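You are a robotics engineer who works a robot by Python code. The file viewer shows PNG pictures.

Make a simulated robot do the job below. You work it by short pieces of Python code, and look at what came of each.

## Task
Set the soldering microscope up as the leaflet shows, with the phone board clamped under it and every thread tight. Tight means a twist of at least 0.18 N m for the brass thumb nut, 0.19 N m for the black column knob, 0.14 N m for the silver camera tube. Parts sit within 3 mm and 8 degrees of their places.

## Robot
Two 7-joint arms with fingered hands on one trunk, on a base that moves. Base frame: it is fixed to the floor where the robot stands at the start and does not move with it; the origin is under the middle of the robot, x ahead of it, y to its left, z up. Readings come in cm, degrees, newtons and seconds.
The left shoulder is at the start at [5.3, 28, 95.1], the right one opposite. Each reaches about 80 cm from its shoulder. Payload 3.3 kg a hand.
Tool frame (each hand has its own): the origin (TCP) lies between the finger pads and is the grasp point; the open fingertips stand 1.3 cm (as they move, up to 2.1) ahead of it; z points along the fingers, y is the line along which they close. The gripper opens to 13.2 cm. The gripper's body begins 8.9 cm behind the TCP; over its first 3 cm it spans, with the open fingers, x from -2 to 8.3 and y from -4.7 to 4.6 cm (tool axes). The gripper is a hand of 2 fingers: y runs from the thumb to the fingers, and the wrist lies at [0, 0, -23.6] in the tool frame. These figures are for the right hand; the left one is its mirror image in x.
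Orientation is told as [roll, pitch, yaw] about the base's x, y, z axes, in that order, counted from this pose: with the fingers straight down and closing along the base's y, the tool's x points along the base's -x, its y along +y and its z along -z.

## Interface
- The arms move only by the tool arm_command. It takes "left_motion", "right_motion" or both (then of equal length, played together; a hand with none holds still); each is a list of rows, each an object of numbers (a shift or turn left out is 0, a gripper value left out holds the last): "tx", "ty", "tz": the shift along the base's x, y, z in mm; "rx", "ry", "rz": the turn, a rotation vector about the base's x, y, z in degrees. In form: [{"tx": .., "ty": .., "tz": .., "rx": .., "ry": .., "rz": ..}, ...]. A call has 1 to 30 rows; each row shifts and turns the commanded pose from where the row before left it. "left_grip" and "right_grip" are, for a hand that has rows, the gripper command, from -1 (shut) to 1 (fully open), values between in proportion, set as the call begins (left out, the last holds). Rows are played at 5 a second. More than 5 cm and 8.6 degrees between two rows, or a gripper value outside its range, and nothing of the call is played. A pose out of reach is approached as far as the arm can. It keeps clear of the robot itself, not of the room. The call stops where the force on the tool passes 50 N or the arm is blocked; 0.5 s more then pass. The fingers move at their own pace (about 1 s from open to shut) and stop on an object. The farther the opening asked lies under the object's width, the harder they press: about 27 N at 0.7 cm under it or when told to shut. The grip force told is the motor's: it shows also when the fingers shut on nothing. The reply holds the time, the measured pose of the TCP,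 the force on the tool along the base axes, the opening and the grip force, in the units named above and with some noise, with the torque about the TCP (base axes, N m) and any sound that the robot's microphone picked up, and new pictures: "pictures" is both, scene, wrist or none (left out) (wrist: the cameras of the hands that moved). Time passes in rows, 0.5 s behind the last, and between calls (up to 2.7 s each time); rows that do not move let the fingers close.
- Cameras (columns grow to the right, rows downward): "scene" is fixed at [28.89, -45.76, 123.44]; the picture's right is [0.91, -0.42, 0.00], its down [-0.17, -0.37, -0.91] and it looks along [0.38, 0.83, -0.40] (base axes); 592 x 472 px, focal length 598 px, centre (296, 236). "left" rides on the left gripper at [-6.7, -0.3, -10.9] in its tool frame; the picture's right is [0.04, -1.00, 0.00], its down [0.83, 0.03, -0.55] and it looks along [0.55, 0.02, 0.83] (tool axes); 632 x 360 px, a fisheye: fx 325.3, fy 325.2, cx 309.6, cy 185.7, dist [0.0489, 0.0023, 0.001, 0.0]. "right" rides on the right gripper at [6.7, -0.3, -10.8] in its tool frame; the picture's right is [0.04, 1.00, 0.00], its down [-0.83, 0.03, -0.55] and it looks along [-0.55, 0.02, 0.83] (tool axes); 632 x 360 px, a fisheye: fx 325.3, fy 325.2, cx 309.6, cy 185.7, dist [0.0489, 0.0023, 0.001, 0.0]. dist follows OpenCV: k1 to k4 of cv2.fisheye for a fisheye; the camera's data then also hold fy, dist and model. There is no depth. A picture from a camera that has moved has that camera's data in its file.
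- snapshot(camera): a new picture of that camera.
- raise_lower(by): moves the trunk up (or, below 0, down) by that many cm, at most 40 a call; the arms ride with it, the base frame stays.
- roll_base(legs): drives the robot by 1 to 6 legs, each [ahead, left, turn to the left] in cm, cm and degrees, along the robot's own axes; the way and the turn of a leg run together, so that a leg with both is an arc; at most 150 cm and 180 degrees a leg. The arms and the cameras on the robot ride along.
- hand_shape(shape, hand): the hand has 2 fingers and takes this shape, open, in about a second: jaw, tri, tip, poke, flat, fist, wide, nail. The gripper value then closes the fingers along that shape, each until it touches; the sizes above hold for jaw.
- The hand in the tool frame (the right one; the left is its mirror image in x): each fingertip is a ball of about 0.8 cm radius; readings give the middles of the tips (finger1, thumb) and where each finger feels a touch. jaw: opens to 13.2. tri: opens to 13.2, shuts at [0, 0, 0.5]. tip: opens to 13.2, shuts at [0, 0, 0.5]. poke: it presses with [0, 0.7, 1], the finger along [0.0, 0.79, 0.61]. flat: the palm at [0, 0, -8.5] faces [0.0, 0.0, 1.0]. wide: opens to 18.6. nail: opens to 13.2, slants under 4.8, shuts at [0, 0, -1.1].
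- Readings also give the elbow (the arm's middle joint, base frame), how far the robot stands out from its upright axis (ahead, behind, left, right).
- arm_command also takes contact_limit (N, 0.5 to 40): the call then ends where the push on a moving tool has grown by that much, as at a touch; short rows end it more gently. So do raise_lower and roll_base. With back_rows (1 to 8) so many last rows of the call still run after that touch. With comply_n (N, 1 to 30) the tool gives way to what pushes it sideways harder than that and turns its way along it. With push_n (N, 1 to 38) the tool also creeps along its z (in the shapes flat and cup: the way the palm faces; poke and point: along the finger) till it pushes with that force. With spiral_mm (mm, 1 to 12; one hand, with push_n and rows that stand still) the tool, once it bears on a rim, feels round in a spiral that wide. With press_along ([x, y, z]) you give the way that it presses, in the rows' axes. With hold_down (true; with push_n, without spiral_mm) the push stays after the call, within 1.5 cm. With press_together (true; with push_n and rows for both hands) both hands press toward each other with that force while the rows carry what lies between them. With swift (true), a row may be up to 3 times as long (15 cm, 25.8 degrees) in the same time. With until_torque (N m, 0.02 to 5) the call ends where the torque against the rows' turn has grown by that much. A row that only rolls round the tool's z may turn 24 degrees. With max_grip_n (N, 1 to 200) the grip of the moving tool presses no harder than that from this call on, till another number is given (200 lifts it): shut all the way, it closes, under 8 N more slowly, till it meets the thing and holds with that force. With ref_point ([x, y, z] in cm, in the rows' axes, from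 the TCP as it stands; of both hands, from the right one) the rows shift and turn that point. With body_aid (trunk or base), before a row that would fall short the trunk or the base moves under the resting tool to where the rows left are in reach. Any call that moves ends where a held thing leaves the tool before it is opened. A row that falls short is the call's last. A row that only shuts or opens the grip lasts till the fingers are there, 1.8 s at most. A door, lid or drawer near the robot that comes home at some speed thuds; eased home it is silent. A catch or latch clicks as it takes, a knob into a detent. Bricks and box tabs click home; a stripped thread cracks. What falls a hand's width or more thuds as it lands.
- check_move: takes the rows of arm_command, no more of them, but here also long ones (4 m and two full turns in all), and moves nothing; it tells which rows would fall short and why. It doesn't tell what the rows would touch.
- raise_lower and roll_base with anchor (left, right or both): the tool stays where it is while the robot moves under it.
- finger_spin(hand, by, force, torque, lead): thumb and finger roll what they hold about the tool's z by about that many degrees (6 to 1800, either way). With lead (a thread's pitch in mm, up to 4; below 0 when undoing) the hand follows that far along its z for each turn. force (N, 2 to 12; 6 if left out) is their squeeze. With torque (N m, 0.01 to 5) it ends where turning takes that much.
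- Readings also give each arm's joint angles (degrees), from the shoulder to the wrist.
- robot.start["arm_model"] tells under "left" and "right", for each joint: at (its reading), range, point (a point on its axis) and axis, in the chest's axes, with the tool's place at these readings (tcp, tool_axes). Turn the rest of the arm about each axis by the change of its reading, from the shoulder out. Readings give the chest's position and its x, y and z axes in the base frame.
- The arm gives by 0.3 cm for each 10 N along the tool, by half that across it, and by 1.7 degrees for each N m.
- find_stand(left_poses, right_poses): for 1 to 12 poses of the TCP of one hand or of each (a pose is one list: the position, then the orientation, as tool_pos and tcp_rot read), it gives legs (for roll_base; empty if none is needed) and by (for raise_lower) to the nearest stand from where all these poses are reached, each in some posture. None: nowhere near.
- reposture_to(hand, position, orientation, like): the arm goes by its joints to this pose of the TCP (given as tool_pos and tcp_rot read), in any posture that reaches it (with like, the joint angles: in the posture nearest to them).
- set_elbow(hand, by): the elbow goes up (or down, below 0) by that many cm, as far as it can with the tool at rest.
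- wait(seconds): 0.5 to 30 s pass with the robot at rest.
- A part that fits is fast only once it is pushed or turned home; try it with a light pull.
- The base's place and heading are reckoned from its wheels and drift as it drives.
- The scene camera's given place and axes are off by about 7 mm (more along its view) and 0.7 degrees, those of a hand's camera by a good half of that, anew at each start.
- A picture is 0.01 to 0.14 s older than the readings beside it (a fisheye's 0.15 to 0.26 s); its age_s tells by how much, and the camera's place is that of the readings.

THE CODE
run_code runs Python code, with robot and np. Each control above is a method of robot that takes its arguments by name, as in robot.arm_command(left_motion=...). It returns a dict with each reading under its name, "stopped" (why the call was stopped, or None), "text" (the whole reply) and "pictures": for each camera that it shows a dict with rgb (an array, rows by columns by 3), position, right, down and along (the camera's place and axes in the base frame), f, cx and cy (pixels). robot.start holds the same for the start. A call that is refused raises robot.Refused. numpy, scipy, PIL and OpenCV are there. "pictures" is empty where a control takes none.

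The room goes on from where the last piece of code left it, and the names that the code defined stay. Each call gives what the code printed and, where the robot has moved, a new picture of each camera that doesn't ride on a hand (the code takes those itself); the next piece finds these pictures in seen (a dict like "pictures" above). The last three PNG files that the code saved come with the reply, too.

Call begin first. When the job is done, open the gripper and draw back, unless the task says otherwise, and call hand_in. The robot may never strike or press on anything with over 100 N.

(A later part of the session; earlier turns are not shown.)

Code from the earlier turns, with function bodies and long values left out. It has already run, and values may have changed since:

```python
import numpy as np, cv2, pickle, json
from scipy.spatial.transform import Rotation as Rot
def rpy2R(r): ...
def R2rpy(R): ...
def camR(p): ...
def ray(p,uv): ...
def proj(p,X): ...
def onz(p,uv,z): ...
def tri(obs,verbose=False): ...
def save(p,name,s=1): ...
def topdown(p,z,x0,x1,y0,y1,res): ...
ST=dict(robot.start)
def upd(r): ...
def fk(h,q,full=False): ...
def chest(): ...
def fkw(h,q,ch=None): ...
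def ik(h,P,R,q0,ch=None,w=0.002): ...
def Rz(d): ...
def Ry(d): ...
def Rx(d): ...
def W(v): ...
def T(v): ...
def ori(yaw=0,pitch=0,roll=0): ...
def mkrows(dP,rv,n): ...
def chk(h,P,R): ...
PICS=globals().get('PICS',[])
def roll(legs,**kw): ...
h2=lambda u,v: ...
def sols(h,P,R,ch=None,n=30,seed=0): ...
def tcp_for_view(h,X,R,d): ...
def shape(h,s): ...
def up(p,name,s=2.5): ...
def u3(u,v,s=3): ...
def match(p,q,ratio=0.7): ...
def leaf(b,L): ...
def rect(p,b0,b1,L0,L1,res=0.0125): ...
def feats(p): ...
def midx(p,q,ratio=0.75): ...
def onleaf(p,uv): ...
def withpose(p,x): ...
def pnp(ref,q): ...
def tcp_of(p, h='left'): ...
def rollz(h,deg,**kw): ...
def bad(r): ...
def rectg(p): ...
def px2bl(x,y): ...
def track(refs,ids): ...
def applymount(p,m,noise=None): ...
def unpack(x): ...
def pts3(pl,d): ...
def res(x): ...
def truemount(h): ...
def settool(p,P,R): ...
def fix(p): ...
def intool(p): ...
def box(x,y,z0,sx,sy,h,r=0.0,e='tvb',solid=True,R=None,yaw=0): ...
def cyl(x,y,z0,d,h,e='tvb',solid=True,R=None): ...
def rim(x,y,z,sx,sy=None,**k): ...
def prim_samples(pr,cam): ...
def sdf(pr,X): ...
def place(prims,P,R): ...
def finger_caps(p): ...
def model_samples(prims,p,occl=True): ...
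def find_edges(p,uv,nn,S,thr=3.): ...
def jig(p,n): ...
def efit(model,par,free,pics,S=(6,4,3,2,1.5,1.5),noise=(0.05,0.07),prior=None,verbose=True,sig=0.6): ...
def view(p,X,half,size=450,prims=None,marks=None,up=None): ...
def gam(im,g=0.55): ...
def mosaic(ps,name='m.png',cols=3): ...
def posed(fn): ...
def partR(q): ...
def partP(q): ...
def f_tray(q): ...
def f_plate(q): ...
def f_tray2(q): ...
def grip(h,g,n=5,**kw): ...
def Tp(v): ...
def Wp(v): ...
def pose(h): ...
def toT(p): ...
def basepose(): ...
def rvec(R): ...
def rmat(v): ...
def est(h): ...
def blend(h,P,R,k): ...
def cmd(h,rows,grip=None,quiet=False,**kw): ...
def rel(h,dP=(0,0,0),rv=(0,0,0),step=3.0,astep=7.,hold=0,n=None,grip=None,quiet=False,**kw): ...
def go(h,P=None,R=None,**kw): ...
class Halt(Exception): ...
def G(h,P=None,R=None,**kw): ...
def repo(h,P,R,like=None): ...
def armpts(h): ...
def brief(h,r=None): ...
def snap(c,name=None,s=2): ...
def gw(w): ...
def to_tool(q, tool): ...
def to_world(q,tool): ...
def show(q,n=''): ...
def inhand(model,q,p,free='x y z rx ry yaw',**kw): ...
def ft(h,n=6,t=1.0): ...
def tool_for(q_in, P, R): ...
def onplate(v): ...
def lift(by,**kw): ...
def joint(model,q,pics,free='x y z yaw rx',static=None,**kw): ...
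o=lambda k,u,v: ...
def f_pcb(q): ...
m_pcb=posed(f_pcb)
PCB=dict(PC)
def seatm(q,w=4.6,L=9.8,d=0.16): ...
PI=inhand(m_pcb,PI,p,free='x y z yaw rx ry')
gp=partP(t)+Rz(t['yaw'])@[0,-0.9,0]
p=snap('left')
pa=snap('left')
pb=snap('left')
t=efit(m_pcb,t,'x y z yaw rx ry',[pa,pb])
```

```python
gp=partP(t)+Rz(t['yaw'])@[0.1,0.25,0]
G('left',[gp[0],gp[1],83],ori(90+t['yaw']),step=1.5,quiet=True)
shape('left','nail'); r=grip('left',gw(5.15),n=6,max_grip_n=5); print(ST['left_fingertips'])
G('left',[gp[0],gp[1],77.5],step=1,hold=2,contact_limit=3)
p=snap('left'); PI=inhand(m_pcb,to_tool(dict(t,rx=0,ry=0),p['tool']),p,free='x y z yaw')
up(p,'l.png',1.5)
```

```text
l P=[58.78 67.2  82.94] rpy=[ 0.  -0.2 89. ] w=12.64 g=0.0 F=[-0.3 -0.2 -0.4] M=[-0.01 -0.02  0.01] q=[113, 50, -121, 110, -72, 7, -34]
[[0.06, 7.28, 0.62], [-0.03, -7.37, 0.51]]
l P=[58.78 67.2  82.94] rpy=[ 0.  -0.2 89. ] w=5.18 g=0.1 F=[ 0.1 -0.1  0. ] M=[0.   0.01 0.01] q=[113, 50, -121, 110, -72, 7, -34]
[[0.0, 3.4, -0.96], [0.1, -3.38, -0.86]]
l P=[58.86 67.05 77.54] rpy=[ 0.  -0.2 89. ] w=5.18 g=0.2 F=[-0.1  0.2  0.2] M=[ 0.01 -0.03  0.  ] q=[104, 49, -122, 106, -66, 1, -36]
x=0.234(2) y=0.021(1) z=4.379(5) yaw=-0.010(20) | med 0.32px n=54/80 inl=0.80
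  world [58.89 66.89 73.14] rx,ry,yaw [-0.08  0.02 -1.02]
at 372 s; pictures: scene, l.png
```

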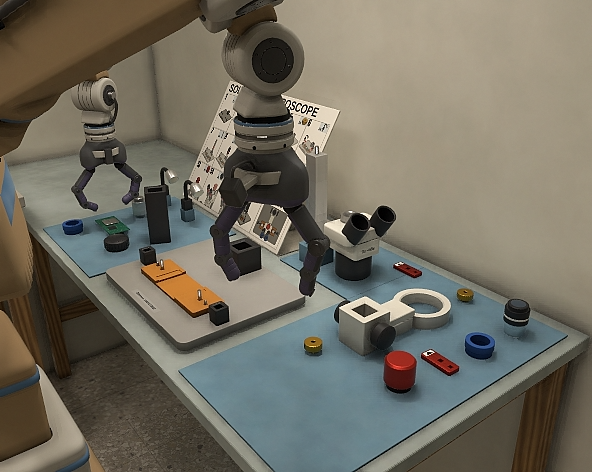

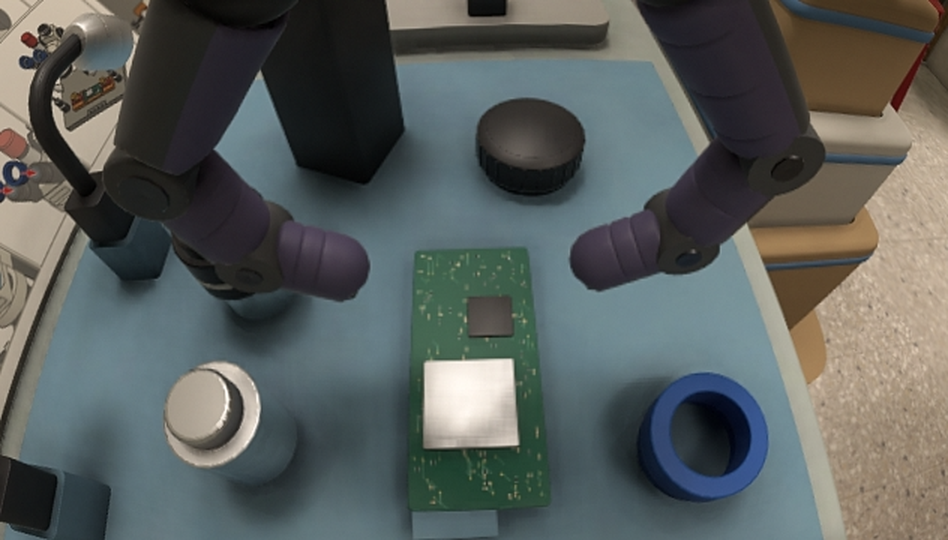

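```python
r=go('left',[None,None,73.0],step=0.4,contact_limit=3)
if not r['stopped']:
    r=rel('left',[0,0,-0.9],n=9,contact_limit=2.5); print(ST['left_fingertips'])
p=snap('left'); PI=inhand(m_pcb,to_tool(dict(t,rx=0,ry=0),p['tool']),p,free='x y z yaw')
up(p,'l.png',1.5)
```

```text
l P=[59.04 66.99 73.02] rpy=[ 0.  -0.2 89. ] w=5.18 g=0.0 F=[ 0.   0.1 -0.1] M=[-0.01  0.    0.01] q=[96, 47, -121, 101, -62, -3, -39]
l P=[58.91 67.05 72.4 ] rpy=[ 0.  -0.2 89. ] w=5.12 g=0.1 F=[0.3 1.  2.8] M=[-0.02  0.02 -0.01] q=[95, 47, -121, 100, -61, -4, -40] STOP:stopped in row 9 (left hand): the force on the tool changed by as much as was asked; the commanded pose now lies on the row's line, as far along as the tool got | left_touch: [[0.22, 3.07, -0.04], [0.16, -3.05, 0.01]] / stopped in row 9 (left hand): the force on the tool changed by as much as was asked; the commanded pose now lies on the row's line, as far along as the tool got
[[0.04, 3.43, -0.86], [0.1, -3.38, -0.86]]
x=0.186(2) y=0.114(1) z=-0.712(3) yaw=-0.284(16) | med 0.30px n=47/80 inl=0.87
  world [58.81 66.87 73.11] rx,ry,yaw [-0.01 -0.03 -1.27]
at 378 s; pictures: scene, l.png
```

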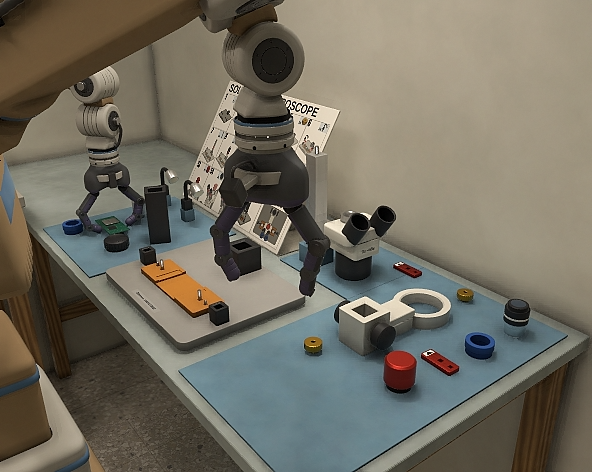

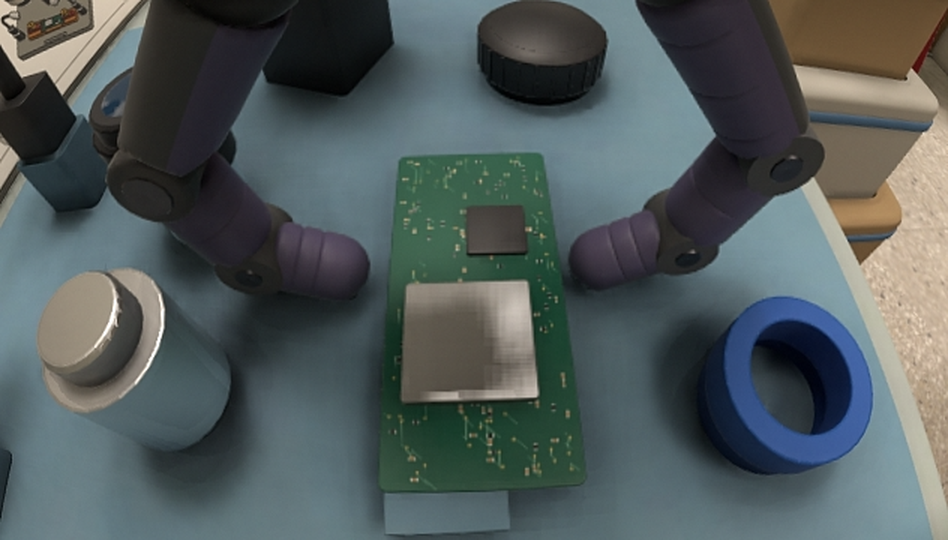

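```python
r=grip('left',-1,n=8,max_grip_n=5,push_n=3); print(ST['left_fingertips'])
p=snap('left'); PI=inhand(m_pcb,PI,p,free='x y z yaw')
r=rel('left',[0,0,1.6],n=2,hold=4); print(ST['left_fingertips'])
p=snap('left'); PI=inhand(m_pcb,PI,p,free='x y z yaw rx ry',S=(10,7,4,3,2,1.5))
save(view(intool(p),partP(PI),7,(900,800),m_pcb(PI)),'l.png')
```

```text
l P=[58.97 66.93 72.28] rpy=[ 0.  -0.2 89. ] w=3.96 g=5.6 F=[ 0.3 -0.4  1.3] M=[0.02 0.03 0.01] q=[94, 47, -121, 100, -61, -4, -40] | left_touch: [[0.0, 2.3, -1.05], [0.02, -2.06, -0.98]]
[[-0.06, 2.85, -1.09], [0.0, -2.67, -1.18]]
x=0.074(2) y=0.107(1) z=-1.004(3) yaw=-2.029(22) | med 0.20px n=29/75 inl=0.93
  world [58.88 66.86 73.28] rx,ry,yaw [-0.02 -0.04 -3.01]
l P=[58.98 67.07 73.54] rpy=[ 0.  -0.2 89. ] w=2.24 g=0.1 F=[-0.1  0.3 -0.3] M=[0.   0.02 0.02] q=[96, 48, -120, 101, -63, -3, -39] STOP:stopped in row 5 (left hand): the held thing left the tool; the commanded pose is now the measured one | stopped in row 5 (left hand): the held thing left the tool; the commanded pose is now the measured one
[[0.0, 1.96, -1.07], [0.0, -1.94, -1.18]]
x=-0.138(4) y=0.060(3) z=-1.318(6) yaw=-2.660(76) rx=0.488(94) ry=12.229(253) | med 0.41px n=25/67 inl=0.68
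  world [58.92 67.22 74.88] rx,ry,yaw [ 0.68 12.18 -3.65]
at 381 s; pictures: scene, l.png
```

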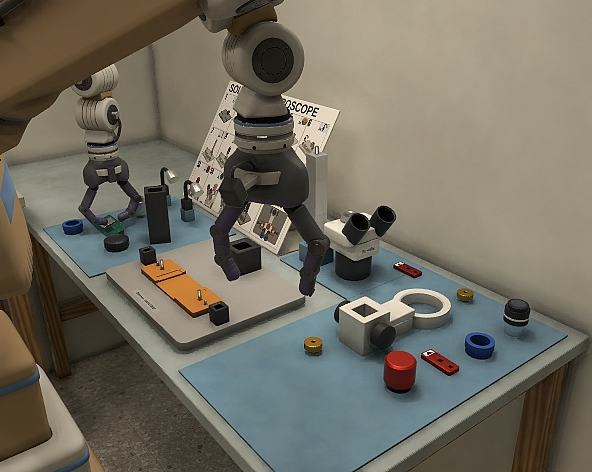

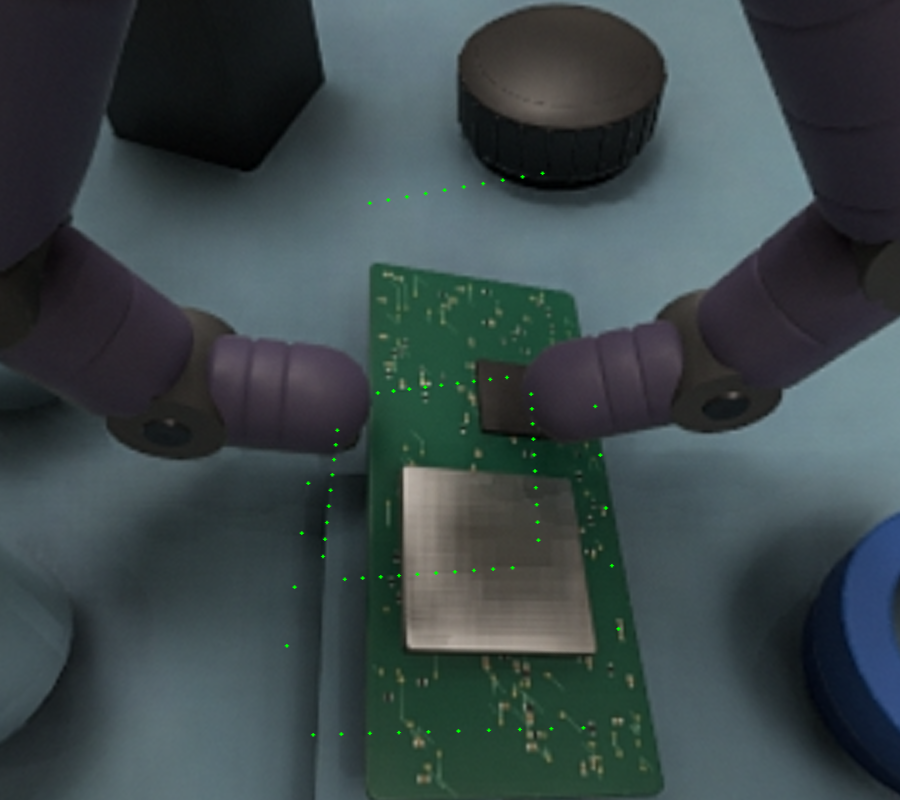

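```python
r=grip('left',gw(4.8),n=6); r=rel('left',[0,0,5],step=0.8,hold=2); pa=snap('left')
r=rel('left',[-2,4,1],rv=[0,0,25],step=1.5,hold=3); pb=snap('left')
mosaic([gam(view(pa,[58,67,73],7,(900,800),up=[0,0,1]),.7),gam(view(pb,[58,67,73],7,(900,800),up=[0,0,1]),.7)],cols=2)
va=view(pa,[58,67,73],7,(900,800),up=[0,0,1]); vb=view(pb,[58,67,73],7,(900,800),up=[0,0,1])
```

```text
l P=[58.99 67.07 73.54] rpy=[ 0.  -0.2 89. ] w=4.85 g=0.1 F=[-0.1  0.4 -0. ] M=[ 0.01  0.04 -0.01] q=[96, 48, -120, 101, -63, -3, -39]
l P=[58.96 67.26 78.53] rpy=[ 0.  -0.2 89. ] w=4.85 g=0.0 F=[ 0.2  0.3 -0.2] M=[0.01 0.03 0.04] q=[103, 50, -118, 106, -70, 1, -36]
l P=[56.93 71.14 79.66] rpy=[  0.1  -0.1 114.1] w=4.85 g=0.1 F=[-0.4 -0.1  0.3] M=[0.02 0.03 0.02] q=[104, 59, -116, 109, -74, 1, -17]
at 387 s; pictures: scene, m.png
```

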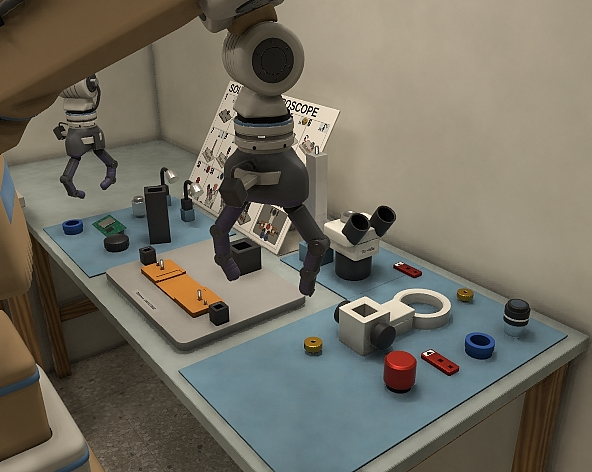

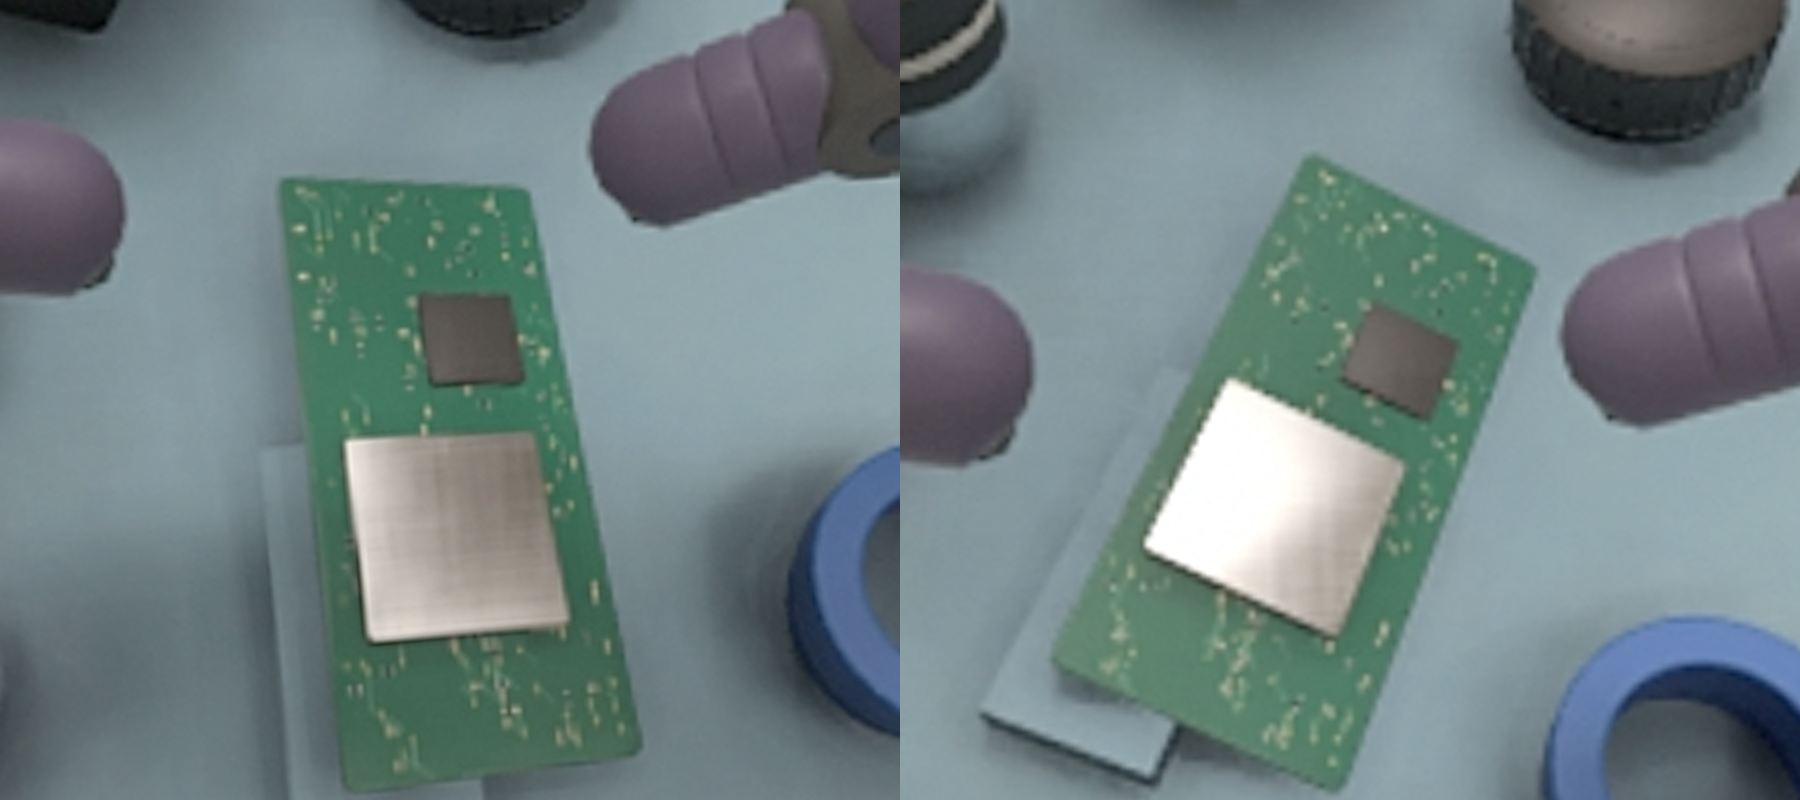

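```python
vv=lambda a,b:tri([(va,a),(vb,(b[0]-900,b[1]))],True)
c=np.array([vv((280,179),(1310,152)),vv((527,188),(1538,268)),vv((643,752),(1343,795)),vv((342,790),(1050,662))])
print('rest'); vv((261,446),(1166,368)); print(onz(vb,(982-900,708),73.0),onz(vb,(1157-900,772),73.0))
def from_corners(c):  # far-right, near-right, near-left, far-left
    ex=(c[0]-c[1]+c[3]-c[2]); ey=(c[3]-c[0]+c[2]-c[1]); ey/=np.linalg.norm(ey); ex-=ey*(ex@ey); ex/=np.linalg.norm(ex)
    e=Rot.from_matrix(np.c_[ex,ey,np.cross(ex,ey)]).as_euler('XYZ',degrees=True); m=c.mean(0)
    return dict(PCB,x=m[0],y=m[1],z=m[2],rx=e[0],ry=e[1],yaw=e[2])
t=efit(m_pcb,from_corners(c),'x y z yaw rx ry',[pa,pb])
```

```text
[60.2  63.07 73.7 ] [[0.1, -0.3], [-0.2, 0.3]]
[56.05 62.96 72.3 ] [[-0.2, 0.8], [0.5, -0.6]]
[55.98 72.56 72.28] [[-0.3, 0.7], [0.6, -0.5]]
[60.26 72.55 73.32] [[-0.5, 1.0], [1.0, -0.6]]
rest
[61.02 67.26 72.67] [[-1.0, 2.4], [2.0, -1.6]]
[60.94 73.39 73.  ] [58.34 73.34 73.  ]
x=58.123(4) y=67.814(4) z=73.054(5) yaw=0.262(15) rx=0.204(26) ry=-16.491(46) | med 0.14px n=160/160 inl=0.94
at 387 s; pictures: none, as the robot has not moved
```

```python
ids_=[p['id'] for p in PICS[-12:] if p['cam']=='left']; 
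mosaic([gam(topdown(PICS[i],73.0,49,69,58,78,0.045),.7) for i in ids_[-8:]],cols=4); print(ids_[-8:])
```

```text
[104, 105, 106, 107, 108, 109, 110, 111]
at 387 s; pictures: m.png
```

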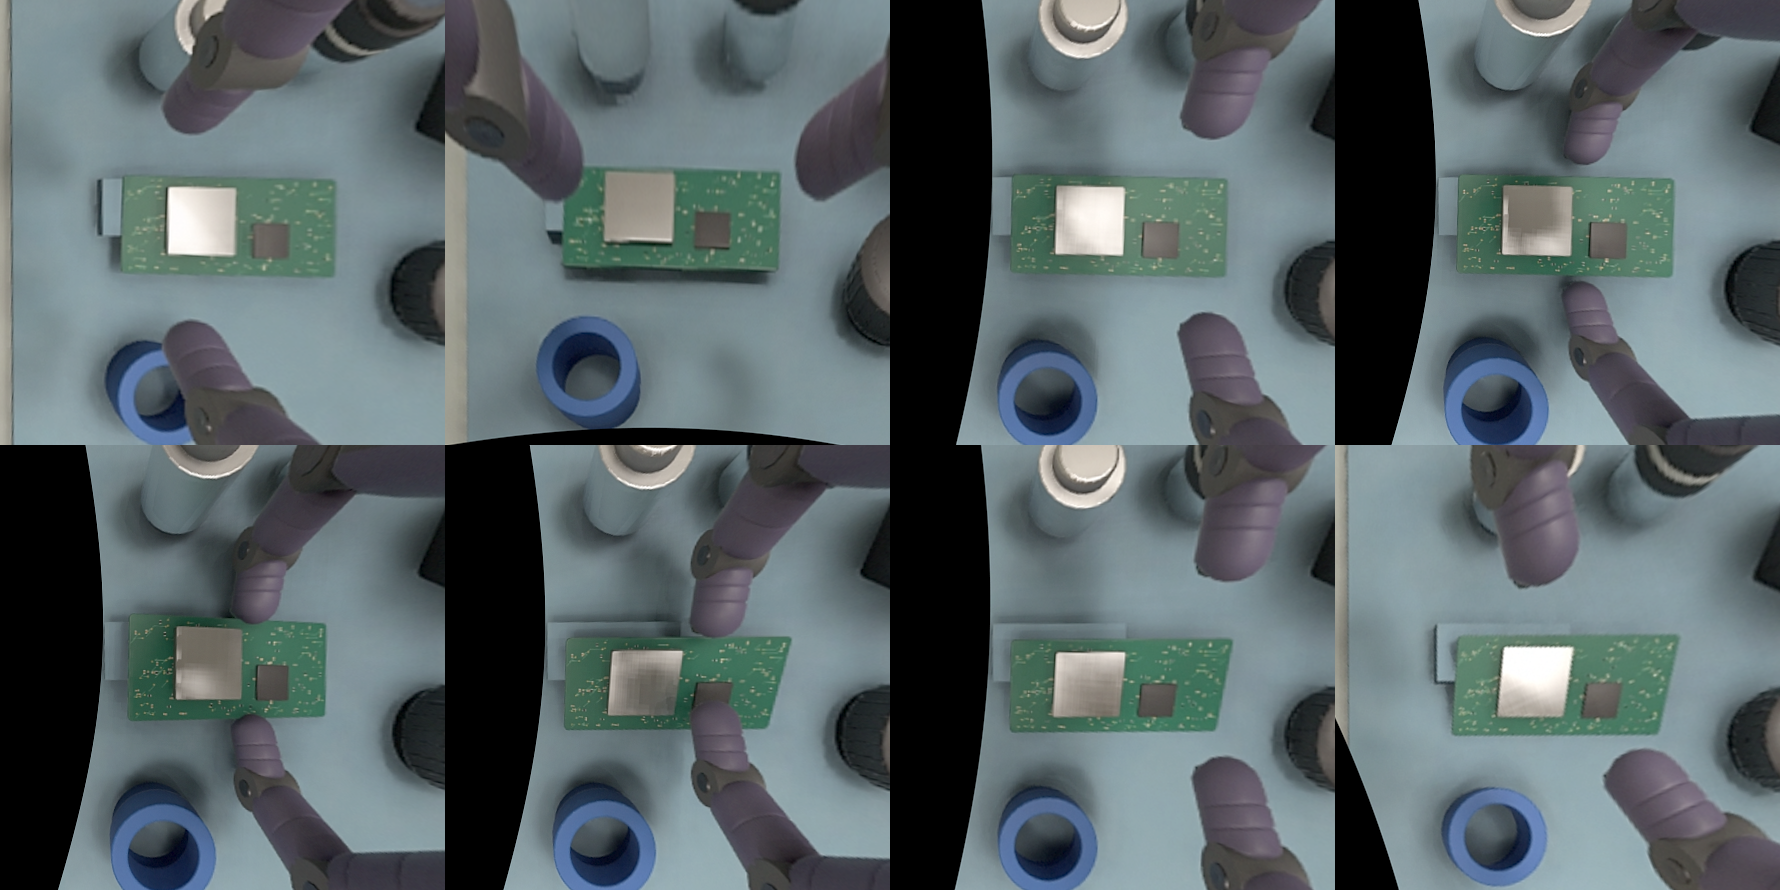

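```python
G('left',[58,69.2,86],ori(150),quiet=True)
shape('left','jaw'); r=grip('left',gw(0.3),n=6,max_grip_n=200)
Rg=ori(180,28); G('left',[59.2,69.3,78],Rg,hold=1); print(ST['left_fingertips'])
# ball centre 0.5 ahead of the TCP
zt=Rg[:,2]; tgt=np.array([58.95,69.3,75.2])-0.5*zt
G('left',tgt,Rg,step=0.7,hold=1)
r=rel('left',[0,0,-1.3],n=13,contact_limit=2.0)
p=snap('left'); u=efit(m_pcb,dict(t,ry=0,z=73.13,x=58.15),'x y z yaw rx ry',[p],noise=None,S=(10,7,4,3,2,1.5))
save(view(p,partP(u),7,(800,700),m_pcb(u)),'l.png')
```

```text
l P=[58.01 69.   86.04] rpy=[  0.   0. 150.] w=12.91 g=0.1 F=[-0.2  0.3 -0.7] M=[0.01 0.04 0.01] q=[121, 53, -124, 112, -74, 12, 25]
[[-0.06, 7.33, 0.6], [0.01, -7.36, 0.46]]
l P=[58.01 69.   86.04] rpy=[  0.   0. 150.] w=1.95 g=0.0 F=[-0.  -0.1  0. ] M=[0.   0.01 0.  ] q=[121, 53, -124, 112, -74, 12, 25]
l P=[59.22 69.45 77.86] rpy=[  -0.2  -28.2 -179.8] w=0.4 g=0.1 F=[-0.1 -0.5  0.4] M=[-0.   -0.02  0.01] q=[96, 18, -145, 50, -77, 50, 23]
[[-0.01, 0.95, 0.46], [0.05, -1.02, 0.36]]
l P=[59.05 69.39 75.51] rpy=[  -0.1  -28.3 -179.9] w=0.4 g=0.1 F=[-0.5  0.1 -0.2] M=[-0.   -0.01 -0.01] q=[94, 17, -145, 48, -76, 50, 23]
l P=[59.27 69.4  74.99] rpy=[  -0.3  -28.2 -179.9] w=0.3 g=0.0 F=[ 0.4 -0.2  2.5] M=[0.02 0.02 0.02] q=[93, 16, -146, 46, -75, 52, 23] STOP:stopped in row 8 (left hand): the force on the tool changed by as much as was asked; the commanded pose now lies on the row's line, as far along as the tool got | left_touch: [-, [0.58, -1.1, 1.41]] / stopped in row 8 (left hand): the force on the tool changed by as much as was asked; the commanded pose now lies on the row's line, as far along as the tool got
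x=58.220(1) y=67.875(1) z=73.128(3) yaw=0.059(24) rx=0.367(59) ry=0.886(106) | med 0.24px n=47/49 inl=0.96
at 402 s; pictures: scene, l.png
```

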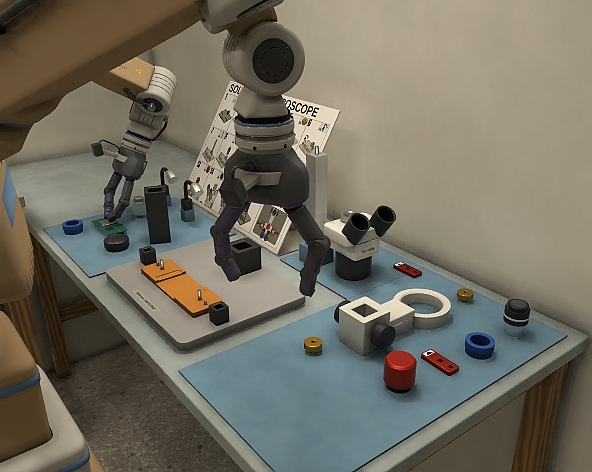

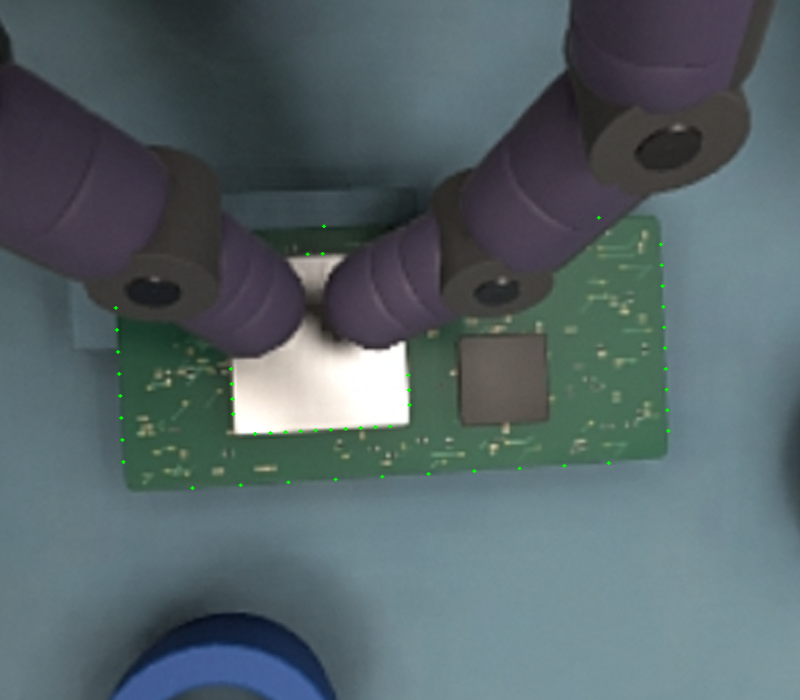

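```python
r=rel('left',[1.2,0.1,-0.03],n=10,hold=2)
p=snap('left'); u=efit(m_pcb,dict(u,x=u['x']+1.1,rx=0,ry=0),'x y z yaw',[p],noise=None,S=(14,10,7,4,3,2,1.5))
save(view(p,partP(u),7,(800,700),m_pcb(u)),'l.png')
```

```text
l P=[59.92 69.35 75.16] rpy=[ -0.2 -27.6 179.5] w=0.33 g=0.1 F=[-0.2 -0.2  0.4] M=[0.01 0.03 0.01] q=[88, 13, -144, 32, -85, 51, 11] | left hand out of reach, approached as far as the arm can: row 8 (row 8: joint 3, 5 at its end (1 is at the shoulder); short by 0.3 cm and 0.0 degrees)
x=59.123(2) y=67.795(1) z=73.247(3) yaw=-0.168(46) | med 0.27px n=30/46 inl=0.90
at 404 s; pictures: scene, l.png
```

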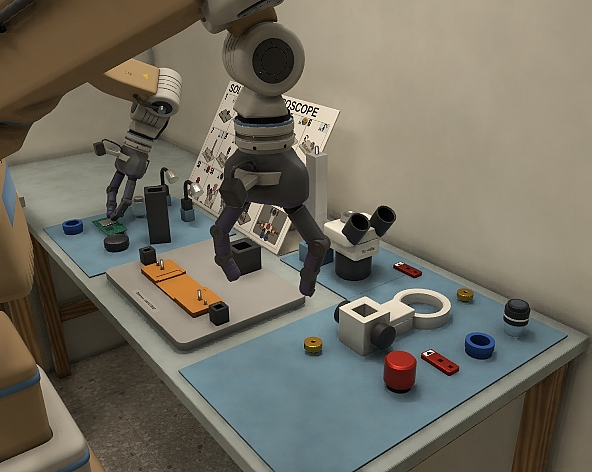

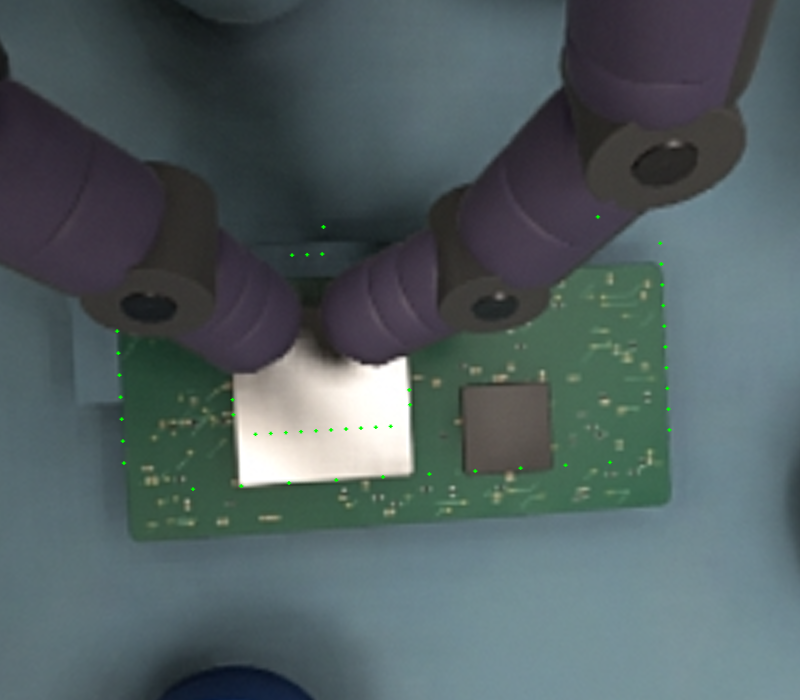

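```python
G('left',[57,69.3,79],ori(180,20),step=1,quiet=True)
G('left',[53,69.3,84],ori(90),grip=1,quiet=True)
G('left',[51.6,69.3,77],ori(90),step=1.5,hold=2); print(ST['left_fingertips'])
p=snap('left'); u1=efit(m_pcb,dict(t),'x y z yaw rx ry',[p],noise=None,S=(10,7,4,3,2,1.5))
r=rel('left',[0,0,-2.6],n=20,contact_limit=2.5)
p=snap('left'); u=efit(m_pcb,dict(t,ry=0,rx=0,z=73.13,x=58.25),'x y z yaw',[p],noise=None,S=(10,7,4,3,2,1.5))
save(view(p,partP(u),7,(800,700),m_pcb(u)),'l.png')
```

```text
l P=[51.66 69.29 77.03] rpy=[ 0.2  0.  90.1] w=13.13 g=0.0 F=[ 0.1  0.2 -0.3] M=[-0.02  0.    0.  ] q=[107, 61, -126, 123, -67, -6, -32]
[[-0.01, 7.39, 0.53], [0.06, -7.42, 0.37]]
x=58.383(2) y=67.811(2) z=73.010(5) yaw=-0.285(26) rx=0.006(36) ry=-16.788(81) | med 0.17px n=72/72 inl=0.94
l P=[51.67 69.26 74.7 ] rpy=[-0.1 -0.1 89.9] w=13.2 g=0.1 F=[-0.4  0.3  2.8] M=[ 0.01 -0.13 -0.03] q=[100, 61, -123, 120, -65, -10, -34] STOP:stopped in row 20 (left hand): the force on the tool changed by as much as was asked; the commanded pose now lies on the row's line, as far along as the tool got | left_touch: [-, [0.01, -7.55, 1.18]] / stopped in row 20 (left hand): the force on the tool changed by as much as was asked; the commanded pose now lies on the row's line, as far along as the tool got
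x=58.376(1) y=67.771(2) z=73.194(3) yaw=-0.697(22) | med 0.18px n=60/61 inl=0.93
at 416 s; pictures: scene, l.png
```

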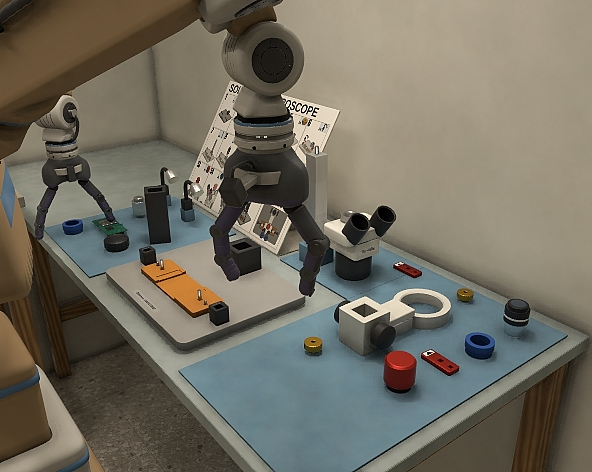

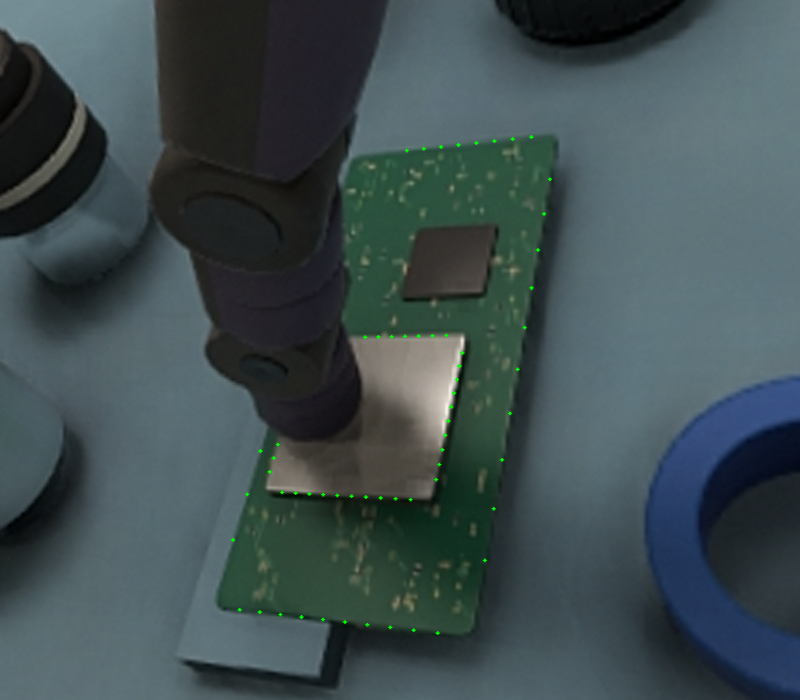

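```python
r=rel('left',[1.05,-0.1,0],n=10,hold=2)
p=snap('left'); u=efit(m_pcb,dict(u,x=u['x']+0.8),'x y z yaw',[p],noise=None,S=(14,10,7,4,3,2,1.5))
r=rel('left',[0,0,1.5],n=5,hold=2)
p=snap('left'); u=efit(m_pcb,u,'x y z yaw rx ry',[p],noise=None,S=(14,10,7,4,3,2,1.5))
save(view(p,partP(u),7,(800,700),m_pcb(u)),'l.png')
```

```text
l P=[52.65 69.15 74.65] rpy=[-0.1 -0.1 90. ] w=13.13 g=0.1 F=[-0.6  0.1  1.3] M=[ 0.01 -0.09  0.02] q=[100, 60, -122, 118, -65, -9, -34] | left_touch: [-, [0.03, -7.53, 1.14]]
x=59.016(1) y=67.776(1) z=73.117(2) yaw=-4.090(20) | med 0.17px n=63/63 inl=0.97
l P=[52.59 69.1  76.19] rpy=[ 0.  -0.1 90. ] w=13.13 g=0.1 F=[ 0.1  0.3 -0.1] M=[ 0.    0.   -0.01] q=[103, 60, -121, 120, -68, -7, -33]
x=58.945(2) y=67.664(2) z=73.150(5) yaw=-4.147(23) rx=0.414(33) ry=0.577(46) | med 0.20px n=70/71 inl=0.96
at 421 s; pictures: scene, l.png
```

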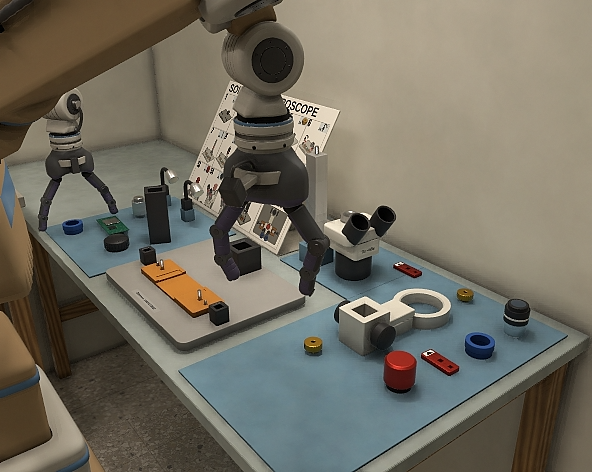

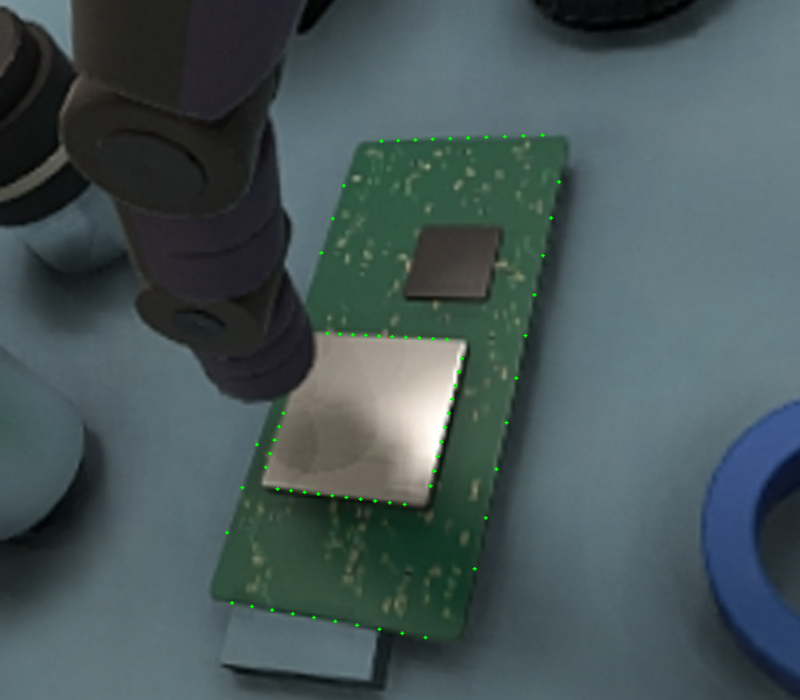

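```python
G('left',[52.0,68.8,75.3],step=0.5)
r=rel('left',[0,0,-0.9],n=9,contact_limit=2.5)
r=rel('left',[0.65,0,-0.03],n=7,hold=2)
r=rel('left',[0,0,2.5],n=5,hold=2)
p=snap('left'); u=efit(m_pcb,dict(u,x=u['x']+0.4,rx=0,ry=0),'x y z yaw',[p],noise=None,S=(14,10,7,4,3,2,1.5))
G('left',[59,68,84],ori(90+u['yaw']),step=1.5,quiet=True)
shape('left','nail'); r=grip('left',gw(4.8),n=6,max_grip_n=5); print(ST['left_fingertips'])
gp=partP(u)+Rz(u['yaw'])@[0,0.2,0]
G('left',[gp[0],gp[1],78],step=1,hold=2)
p=snap('left'); u=efit(m_pcb,u,'x y z yaw',[p,PICS[-2]])
save(view(p,partP(u),9,(1000,700),m_pcb(u)),'l.png')
```

```text
l P=[52.08 68.71 75.25] rpy=[ 0.  -0.1 90. ] w=13.13 g=0.1 F=[ 0.3  0.1 -1.2] M=[-0.02 -0.04  0.02] q=[101, 60, -122, 121, -67, -9, -32]
l P=[51.93 68.77 74.63] rpy=[-0.2 -0.1 90. ] w=13.2 g=0.0 F=[-1.5  0.3  2.5] M=[ 0.01 -0.16  0.03] q=[100, 60, -122, 120, -66, -10, -33] STOP:stopped in row 9 (left hand): the force on the tool changed by as much as was asked; the commanded pose now lies on the row's line, as far along as the tool got | left_touch: [-, [0.08, -7.55, 1.21]] / stopped in row 9 (left hand): the force on the tool changed by as much as was asked; the commanded pose now lies on the row's line, as far along as the tool got
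l P=[52.5  68.7  74.71] rpy=[-0.2 -0.1 90. ] w=13.2 g=0.1 F=[-0.3  0.2  1.1] M=[-0.01 -0.1  -0.03] q=[100, 60, -121, 119, -66, -9, -34] | left_touch: [-, [-0.02, -7.43, 1.25]]
l P=[52.44 68.8  77.27] rpy=[ 0.  -0.1 90. ] w=13.13 g=0.0 F=[ 0.1  0.  -0.4] M=[0.   0.01 0.02] q=[103, 60, -120, 121, -70, -6, -32]
x=59.534(1) y=67.824(1) z=73.328(3) yaw=-5.764(19) | med 0.19px n=72/72 inl=0.96
l P=[59.15 68.15 83.78] rpy=[ 0.1 -0.1 84.3] w=13.13 g=0.0 F=[ 0.4  0.2 -1.3] M=[-0.02  0.04 -0.01] q=[115, 51, -120, 109, -74, 9, -41]
[[-0.01, 7.39, 0.53], [0.09, -7.41, 0.49]]
l P=[59.15 68.15 83.78] rpy=[ 0.1 -0.1 84.3] w=4.92 g=0.0 F=[-0.  0. -0.] M=[-0.01 -0.02  0.03] q=[115, 51, -120, 109, -74, 9, -41]
[[-0.02, 3.2, -1.0], [0.0, -3.29, -1.09]]
l P=[59.6  68.07 77.84] rpy=[ 0.1  0.  84.3] w=4.92 g=0.0 F=[ 0.6 -0.3 -0.2] M=[ 0.02  0.04 -0.01] q=[105, 50, -121, 104, -67, 3, -43]
x=59.574(4) y=67.822(4) z=73.196(4) yaw=-5.737(15) | med 0.21px n=151/152 inl=0.91
at 435 s; pictures: scene, l.png
```

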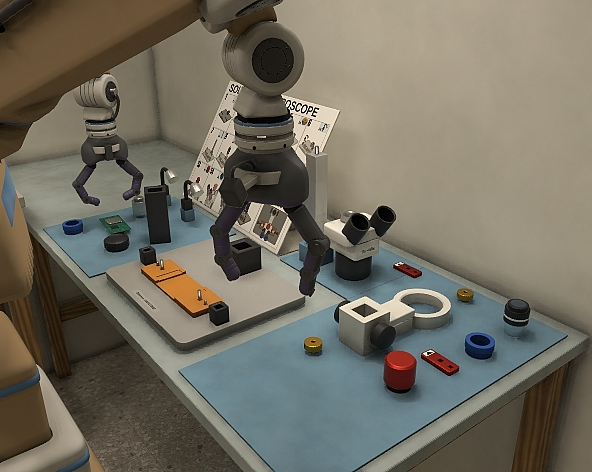

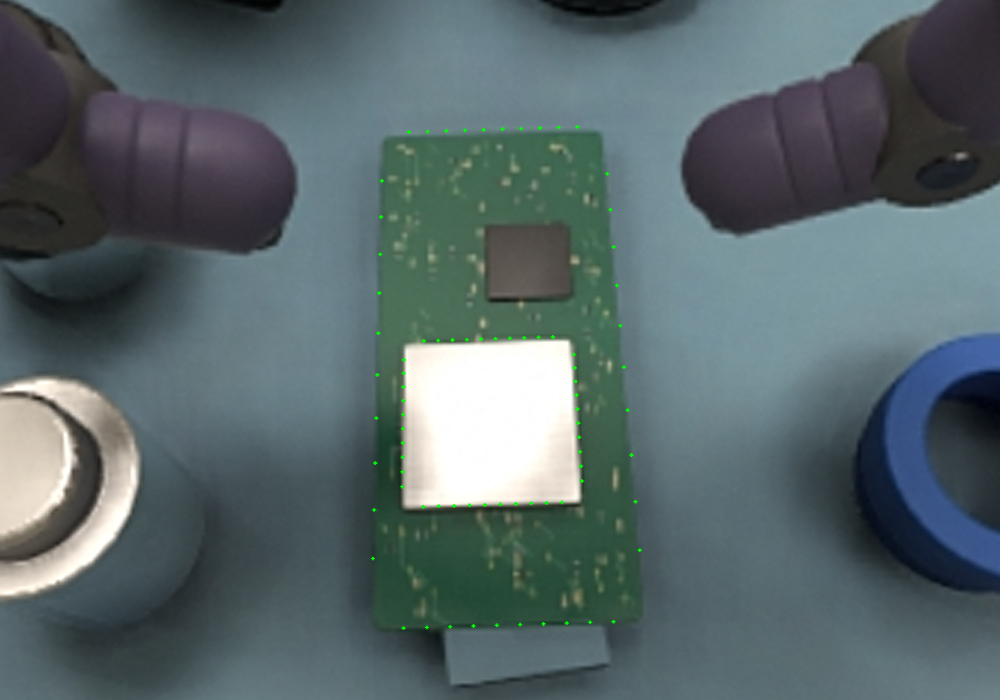

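```python
PI=inhand(m_pcb,to_tool(u,p['tool']),p,free='x y z yaw')
def toolfix(h,q,want,**kw):
    P,R=est(h); d=R@(partP(q)-np.array(want,float)); return rel(h,d,**kw)
r=toolfix('left',PI,[0.2,-0.03,0.6],step=0.5,hold=2,contact_limit=3)
p=snap('left'); PI=inhand(m_pcb,dict(PI,x=0.2,y=0,z=0.6),p,free='x y z yaw')
r=toolfix('left',PI,[0.2,-0.03,-0.5],step=0.15,hold=2,contact_limit=2.5)
p=snap('left'); PI=inhand(m_pcb,dict(PI,x=0.2,y=0,z=-0.5),p,free='x y z yaw'); print(ST['left_fingertips'])
save(view(intool(p),partP(PI),7,(1000,700),m_pcb(PI)),'l.png')
```

```text
x=0.160(1) y=0.013(1) z=4.805(3) yaw=0.005(20) | med 0.31px n=79/80 inl=0.91
  world [59.55 67.86 73.12] rx,ry,yaw [ 0.01 -0.03 -5.8 ]
l P=[59.46 67.87 73.87] rpy=[ 0.  -0.1 84.3] w=4.92 g=0.0 F=[ 0.2 -0.3  0.2] M=[-0.    0.03 -0.03] q=[101, 47, -125, 101, -60, 0, -44]
x=0.143(1) y=0.034(1) z=0.735(2) yaw=0.240(16) | med 0.30px n=79/80 inl=0.90
  world [59.48 67.82 73.09] rx,ry,yaw [ 0.04 -0.07 -5.56]
l P=[59.46 68.13 72.46] rpy=[ 0.1  0.  84.3] w=4.92 g=0.0 F=[ 0.4  0.4 -0.2] M=[-0.   -0.01 -0.02] q=[96, 48, -122, 99, -60, -2, -46]
x=0.271(1) y=-0.126(1) z=-0.543(2) yaw=0.049(14) | med 0.22px n=80/80 inl=0.91
  world [59.57 67.8  73.1 ] rx,ry,yaw [ 0.02 -0.05 -5.76]
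[[-0.02, 3.2, -1.0], [0.0, -3.29, -1.09]]
at 440 s; pictures: scene, l.png
```

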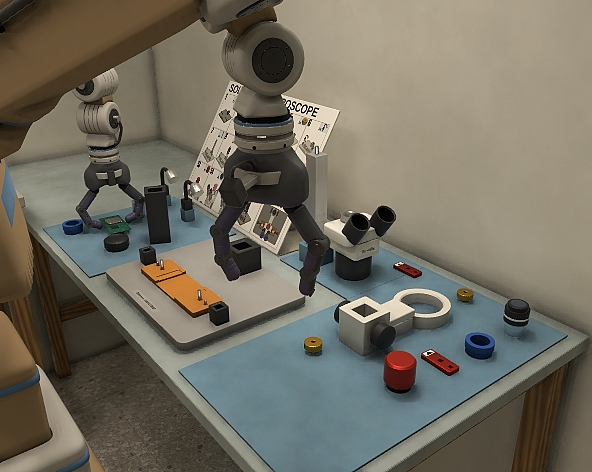

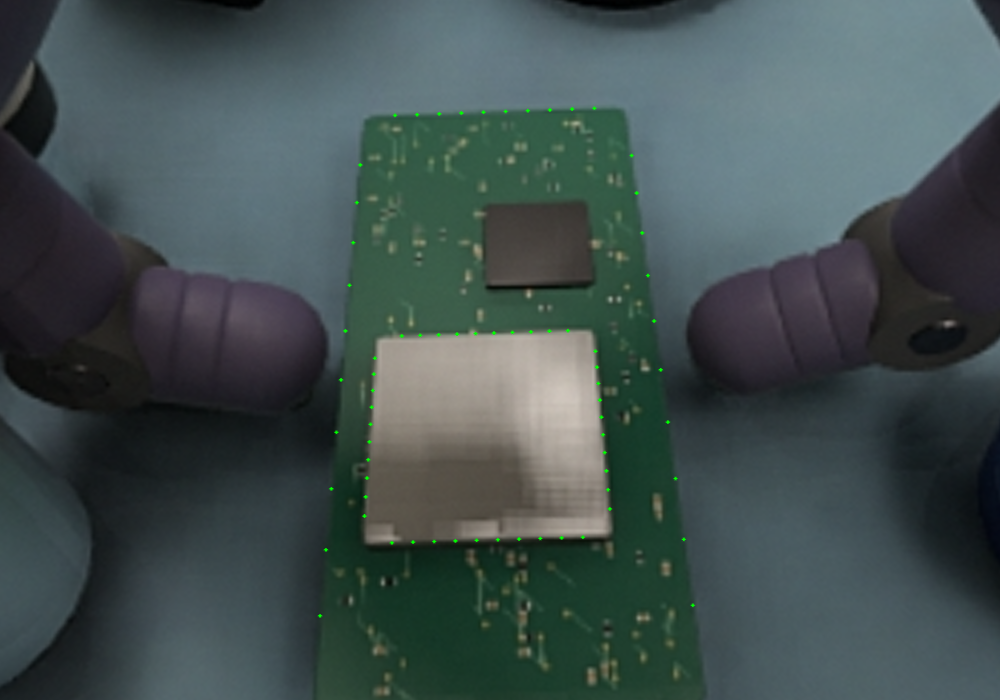

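```python
r=rel('left',[0.06,0,0],hold=1)
r=grip('left',gw(2.6),n=10,max_grip_n=5); print(ST['left_fingertips'])
p=snap('left'); PI=inhand(m_pcb,dict(PI,y=0),p,free='x y z yaw rx ry')
save(view(intool(p),partP(PI),7,(1000,700),m_pcb(PI)),'l.png')
```

```text
l P=[59.48 68.07 72.51] rpy=[ 0.1 -0.1 84.3] w=4.92 g=0.0 F=[-0.8  0.6  1.5] M=[-0.    0.03  0.02] q=[96, 48, -122, 99, -61, -2, -46]
l P=[59.26 67.88 72.66] rpy=[ 0.1 -0.1 84.3] w=3.83 g=4.8 F=[ 0.3 -0.   1.9] M=[ 0.01 -0.   -0.02] q=[96, 48, -122, 99, -61, -2, -46] | left_touch: [[0.1, 2.21, -0.52], [0.0, -2.15, -0.51]]
[[0.06, 2.6, -1.26], [0.01, -2.65, -1.24]]
x=0.246(1) y=-0.001(1) z=-0.469(2) yaw=-0.072(16) rx=0.037(20) ry=0.308(54) | med 0.28px n=72/73 inl=0.86
  world [59.41 67.76 73.09] rx,ry,yaw [ 0.13  0.27 -5.86]
at 443 s; pictures: scene, l.png
```

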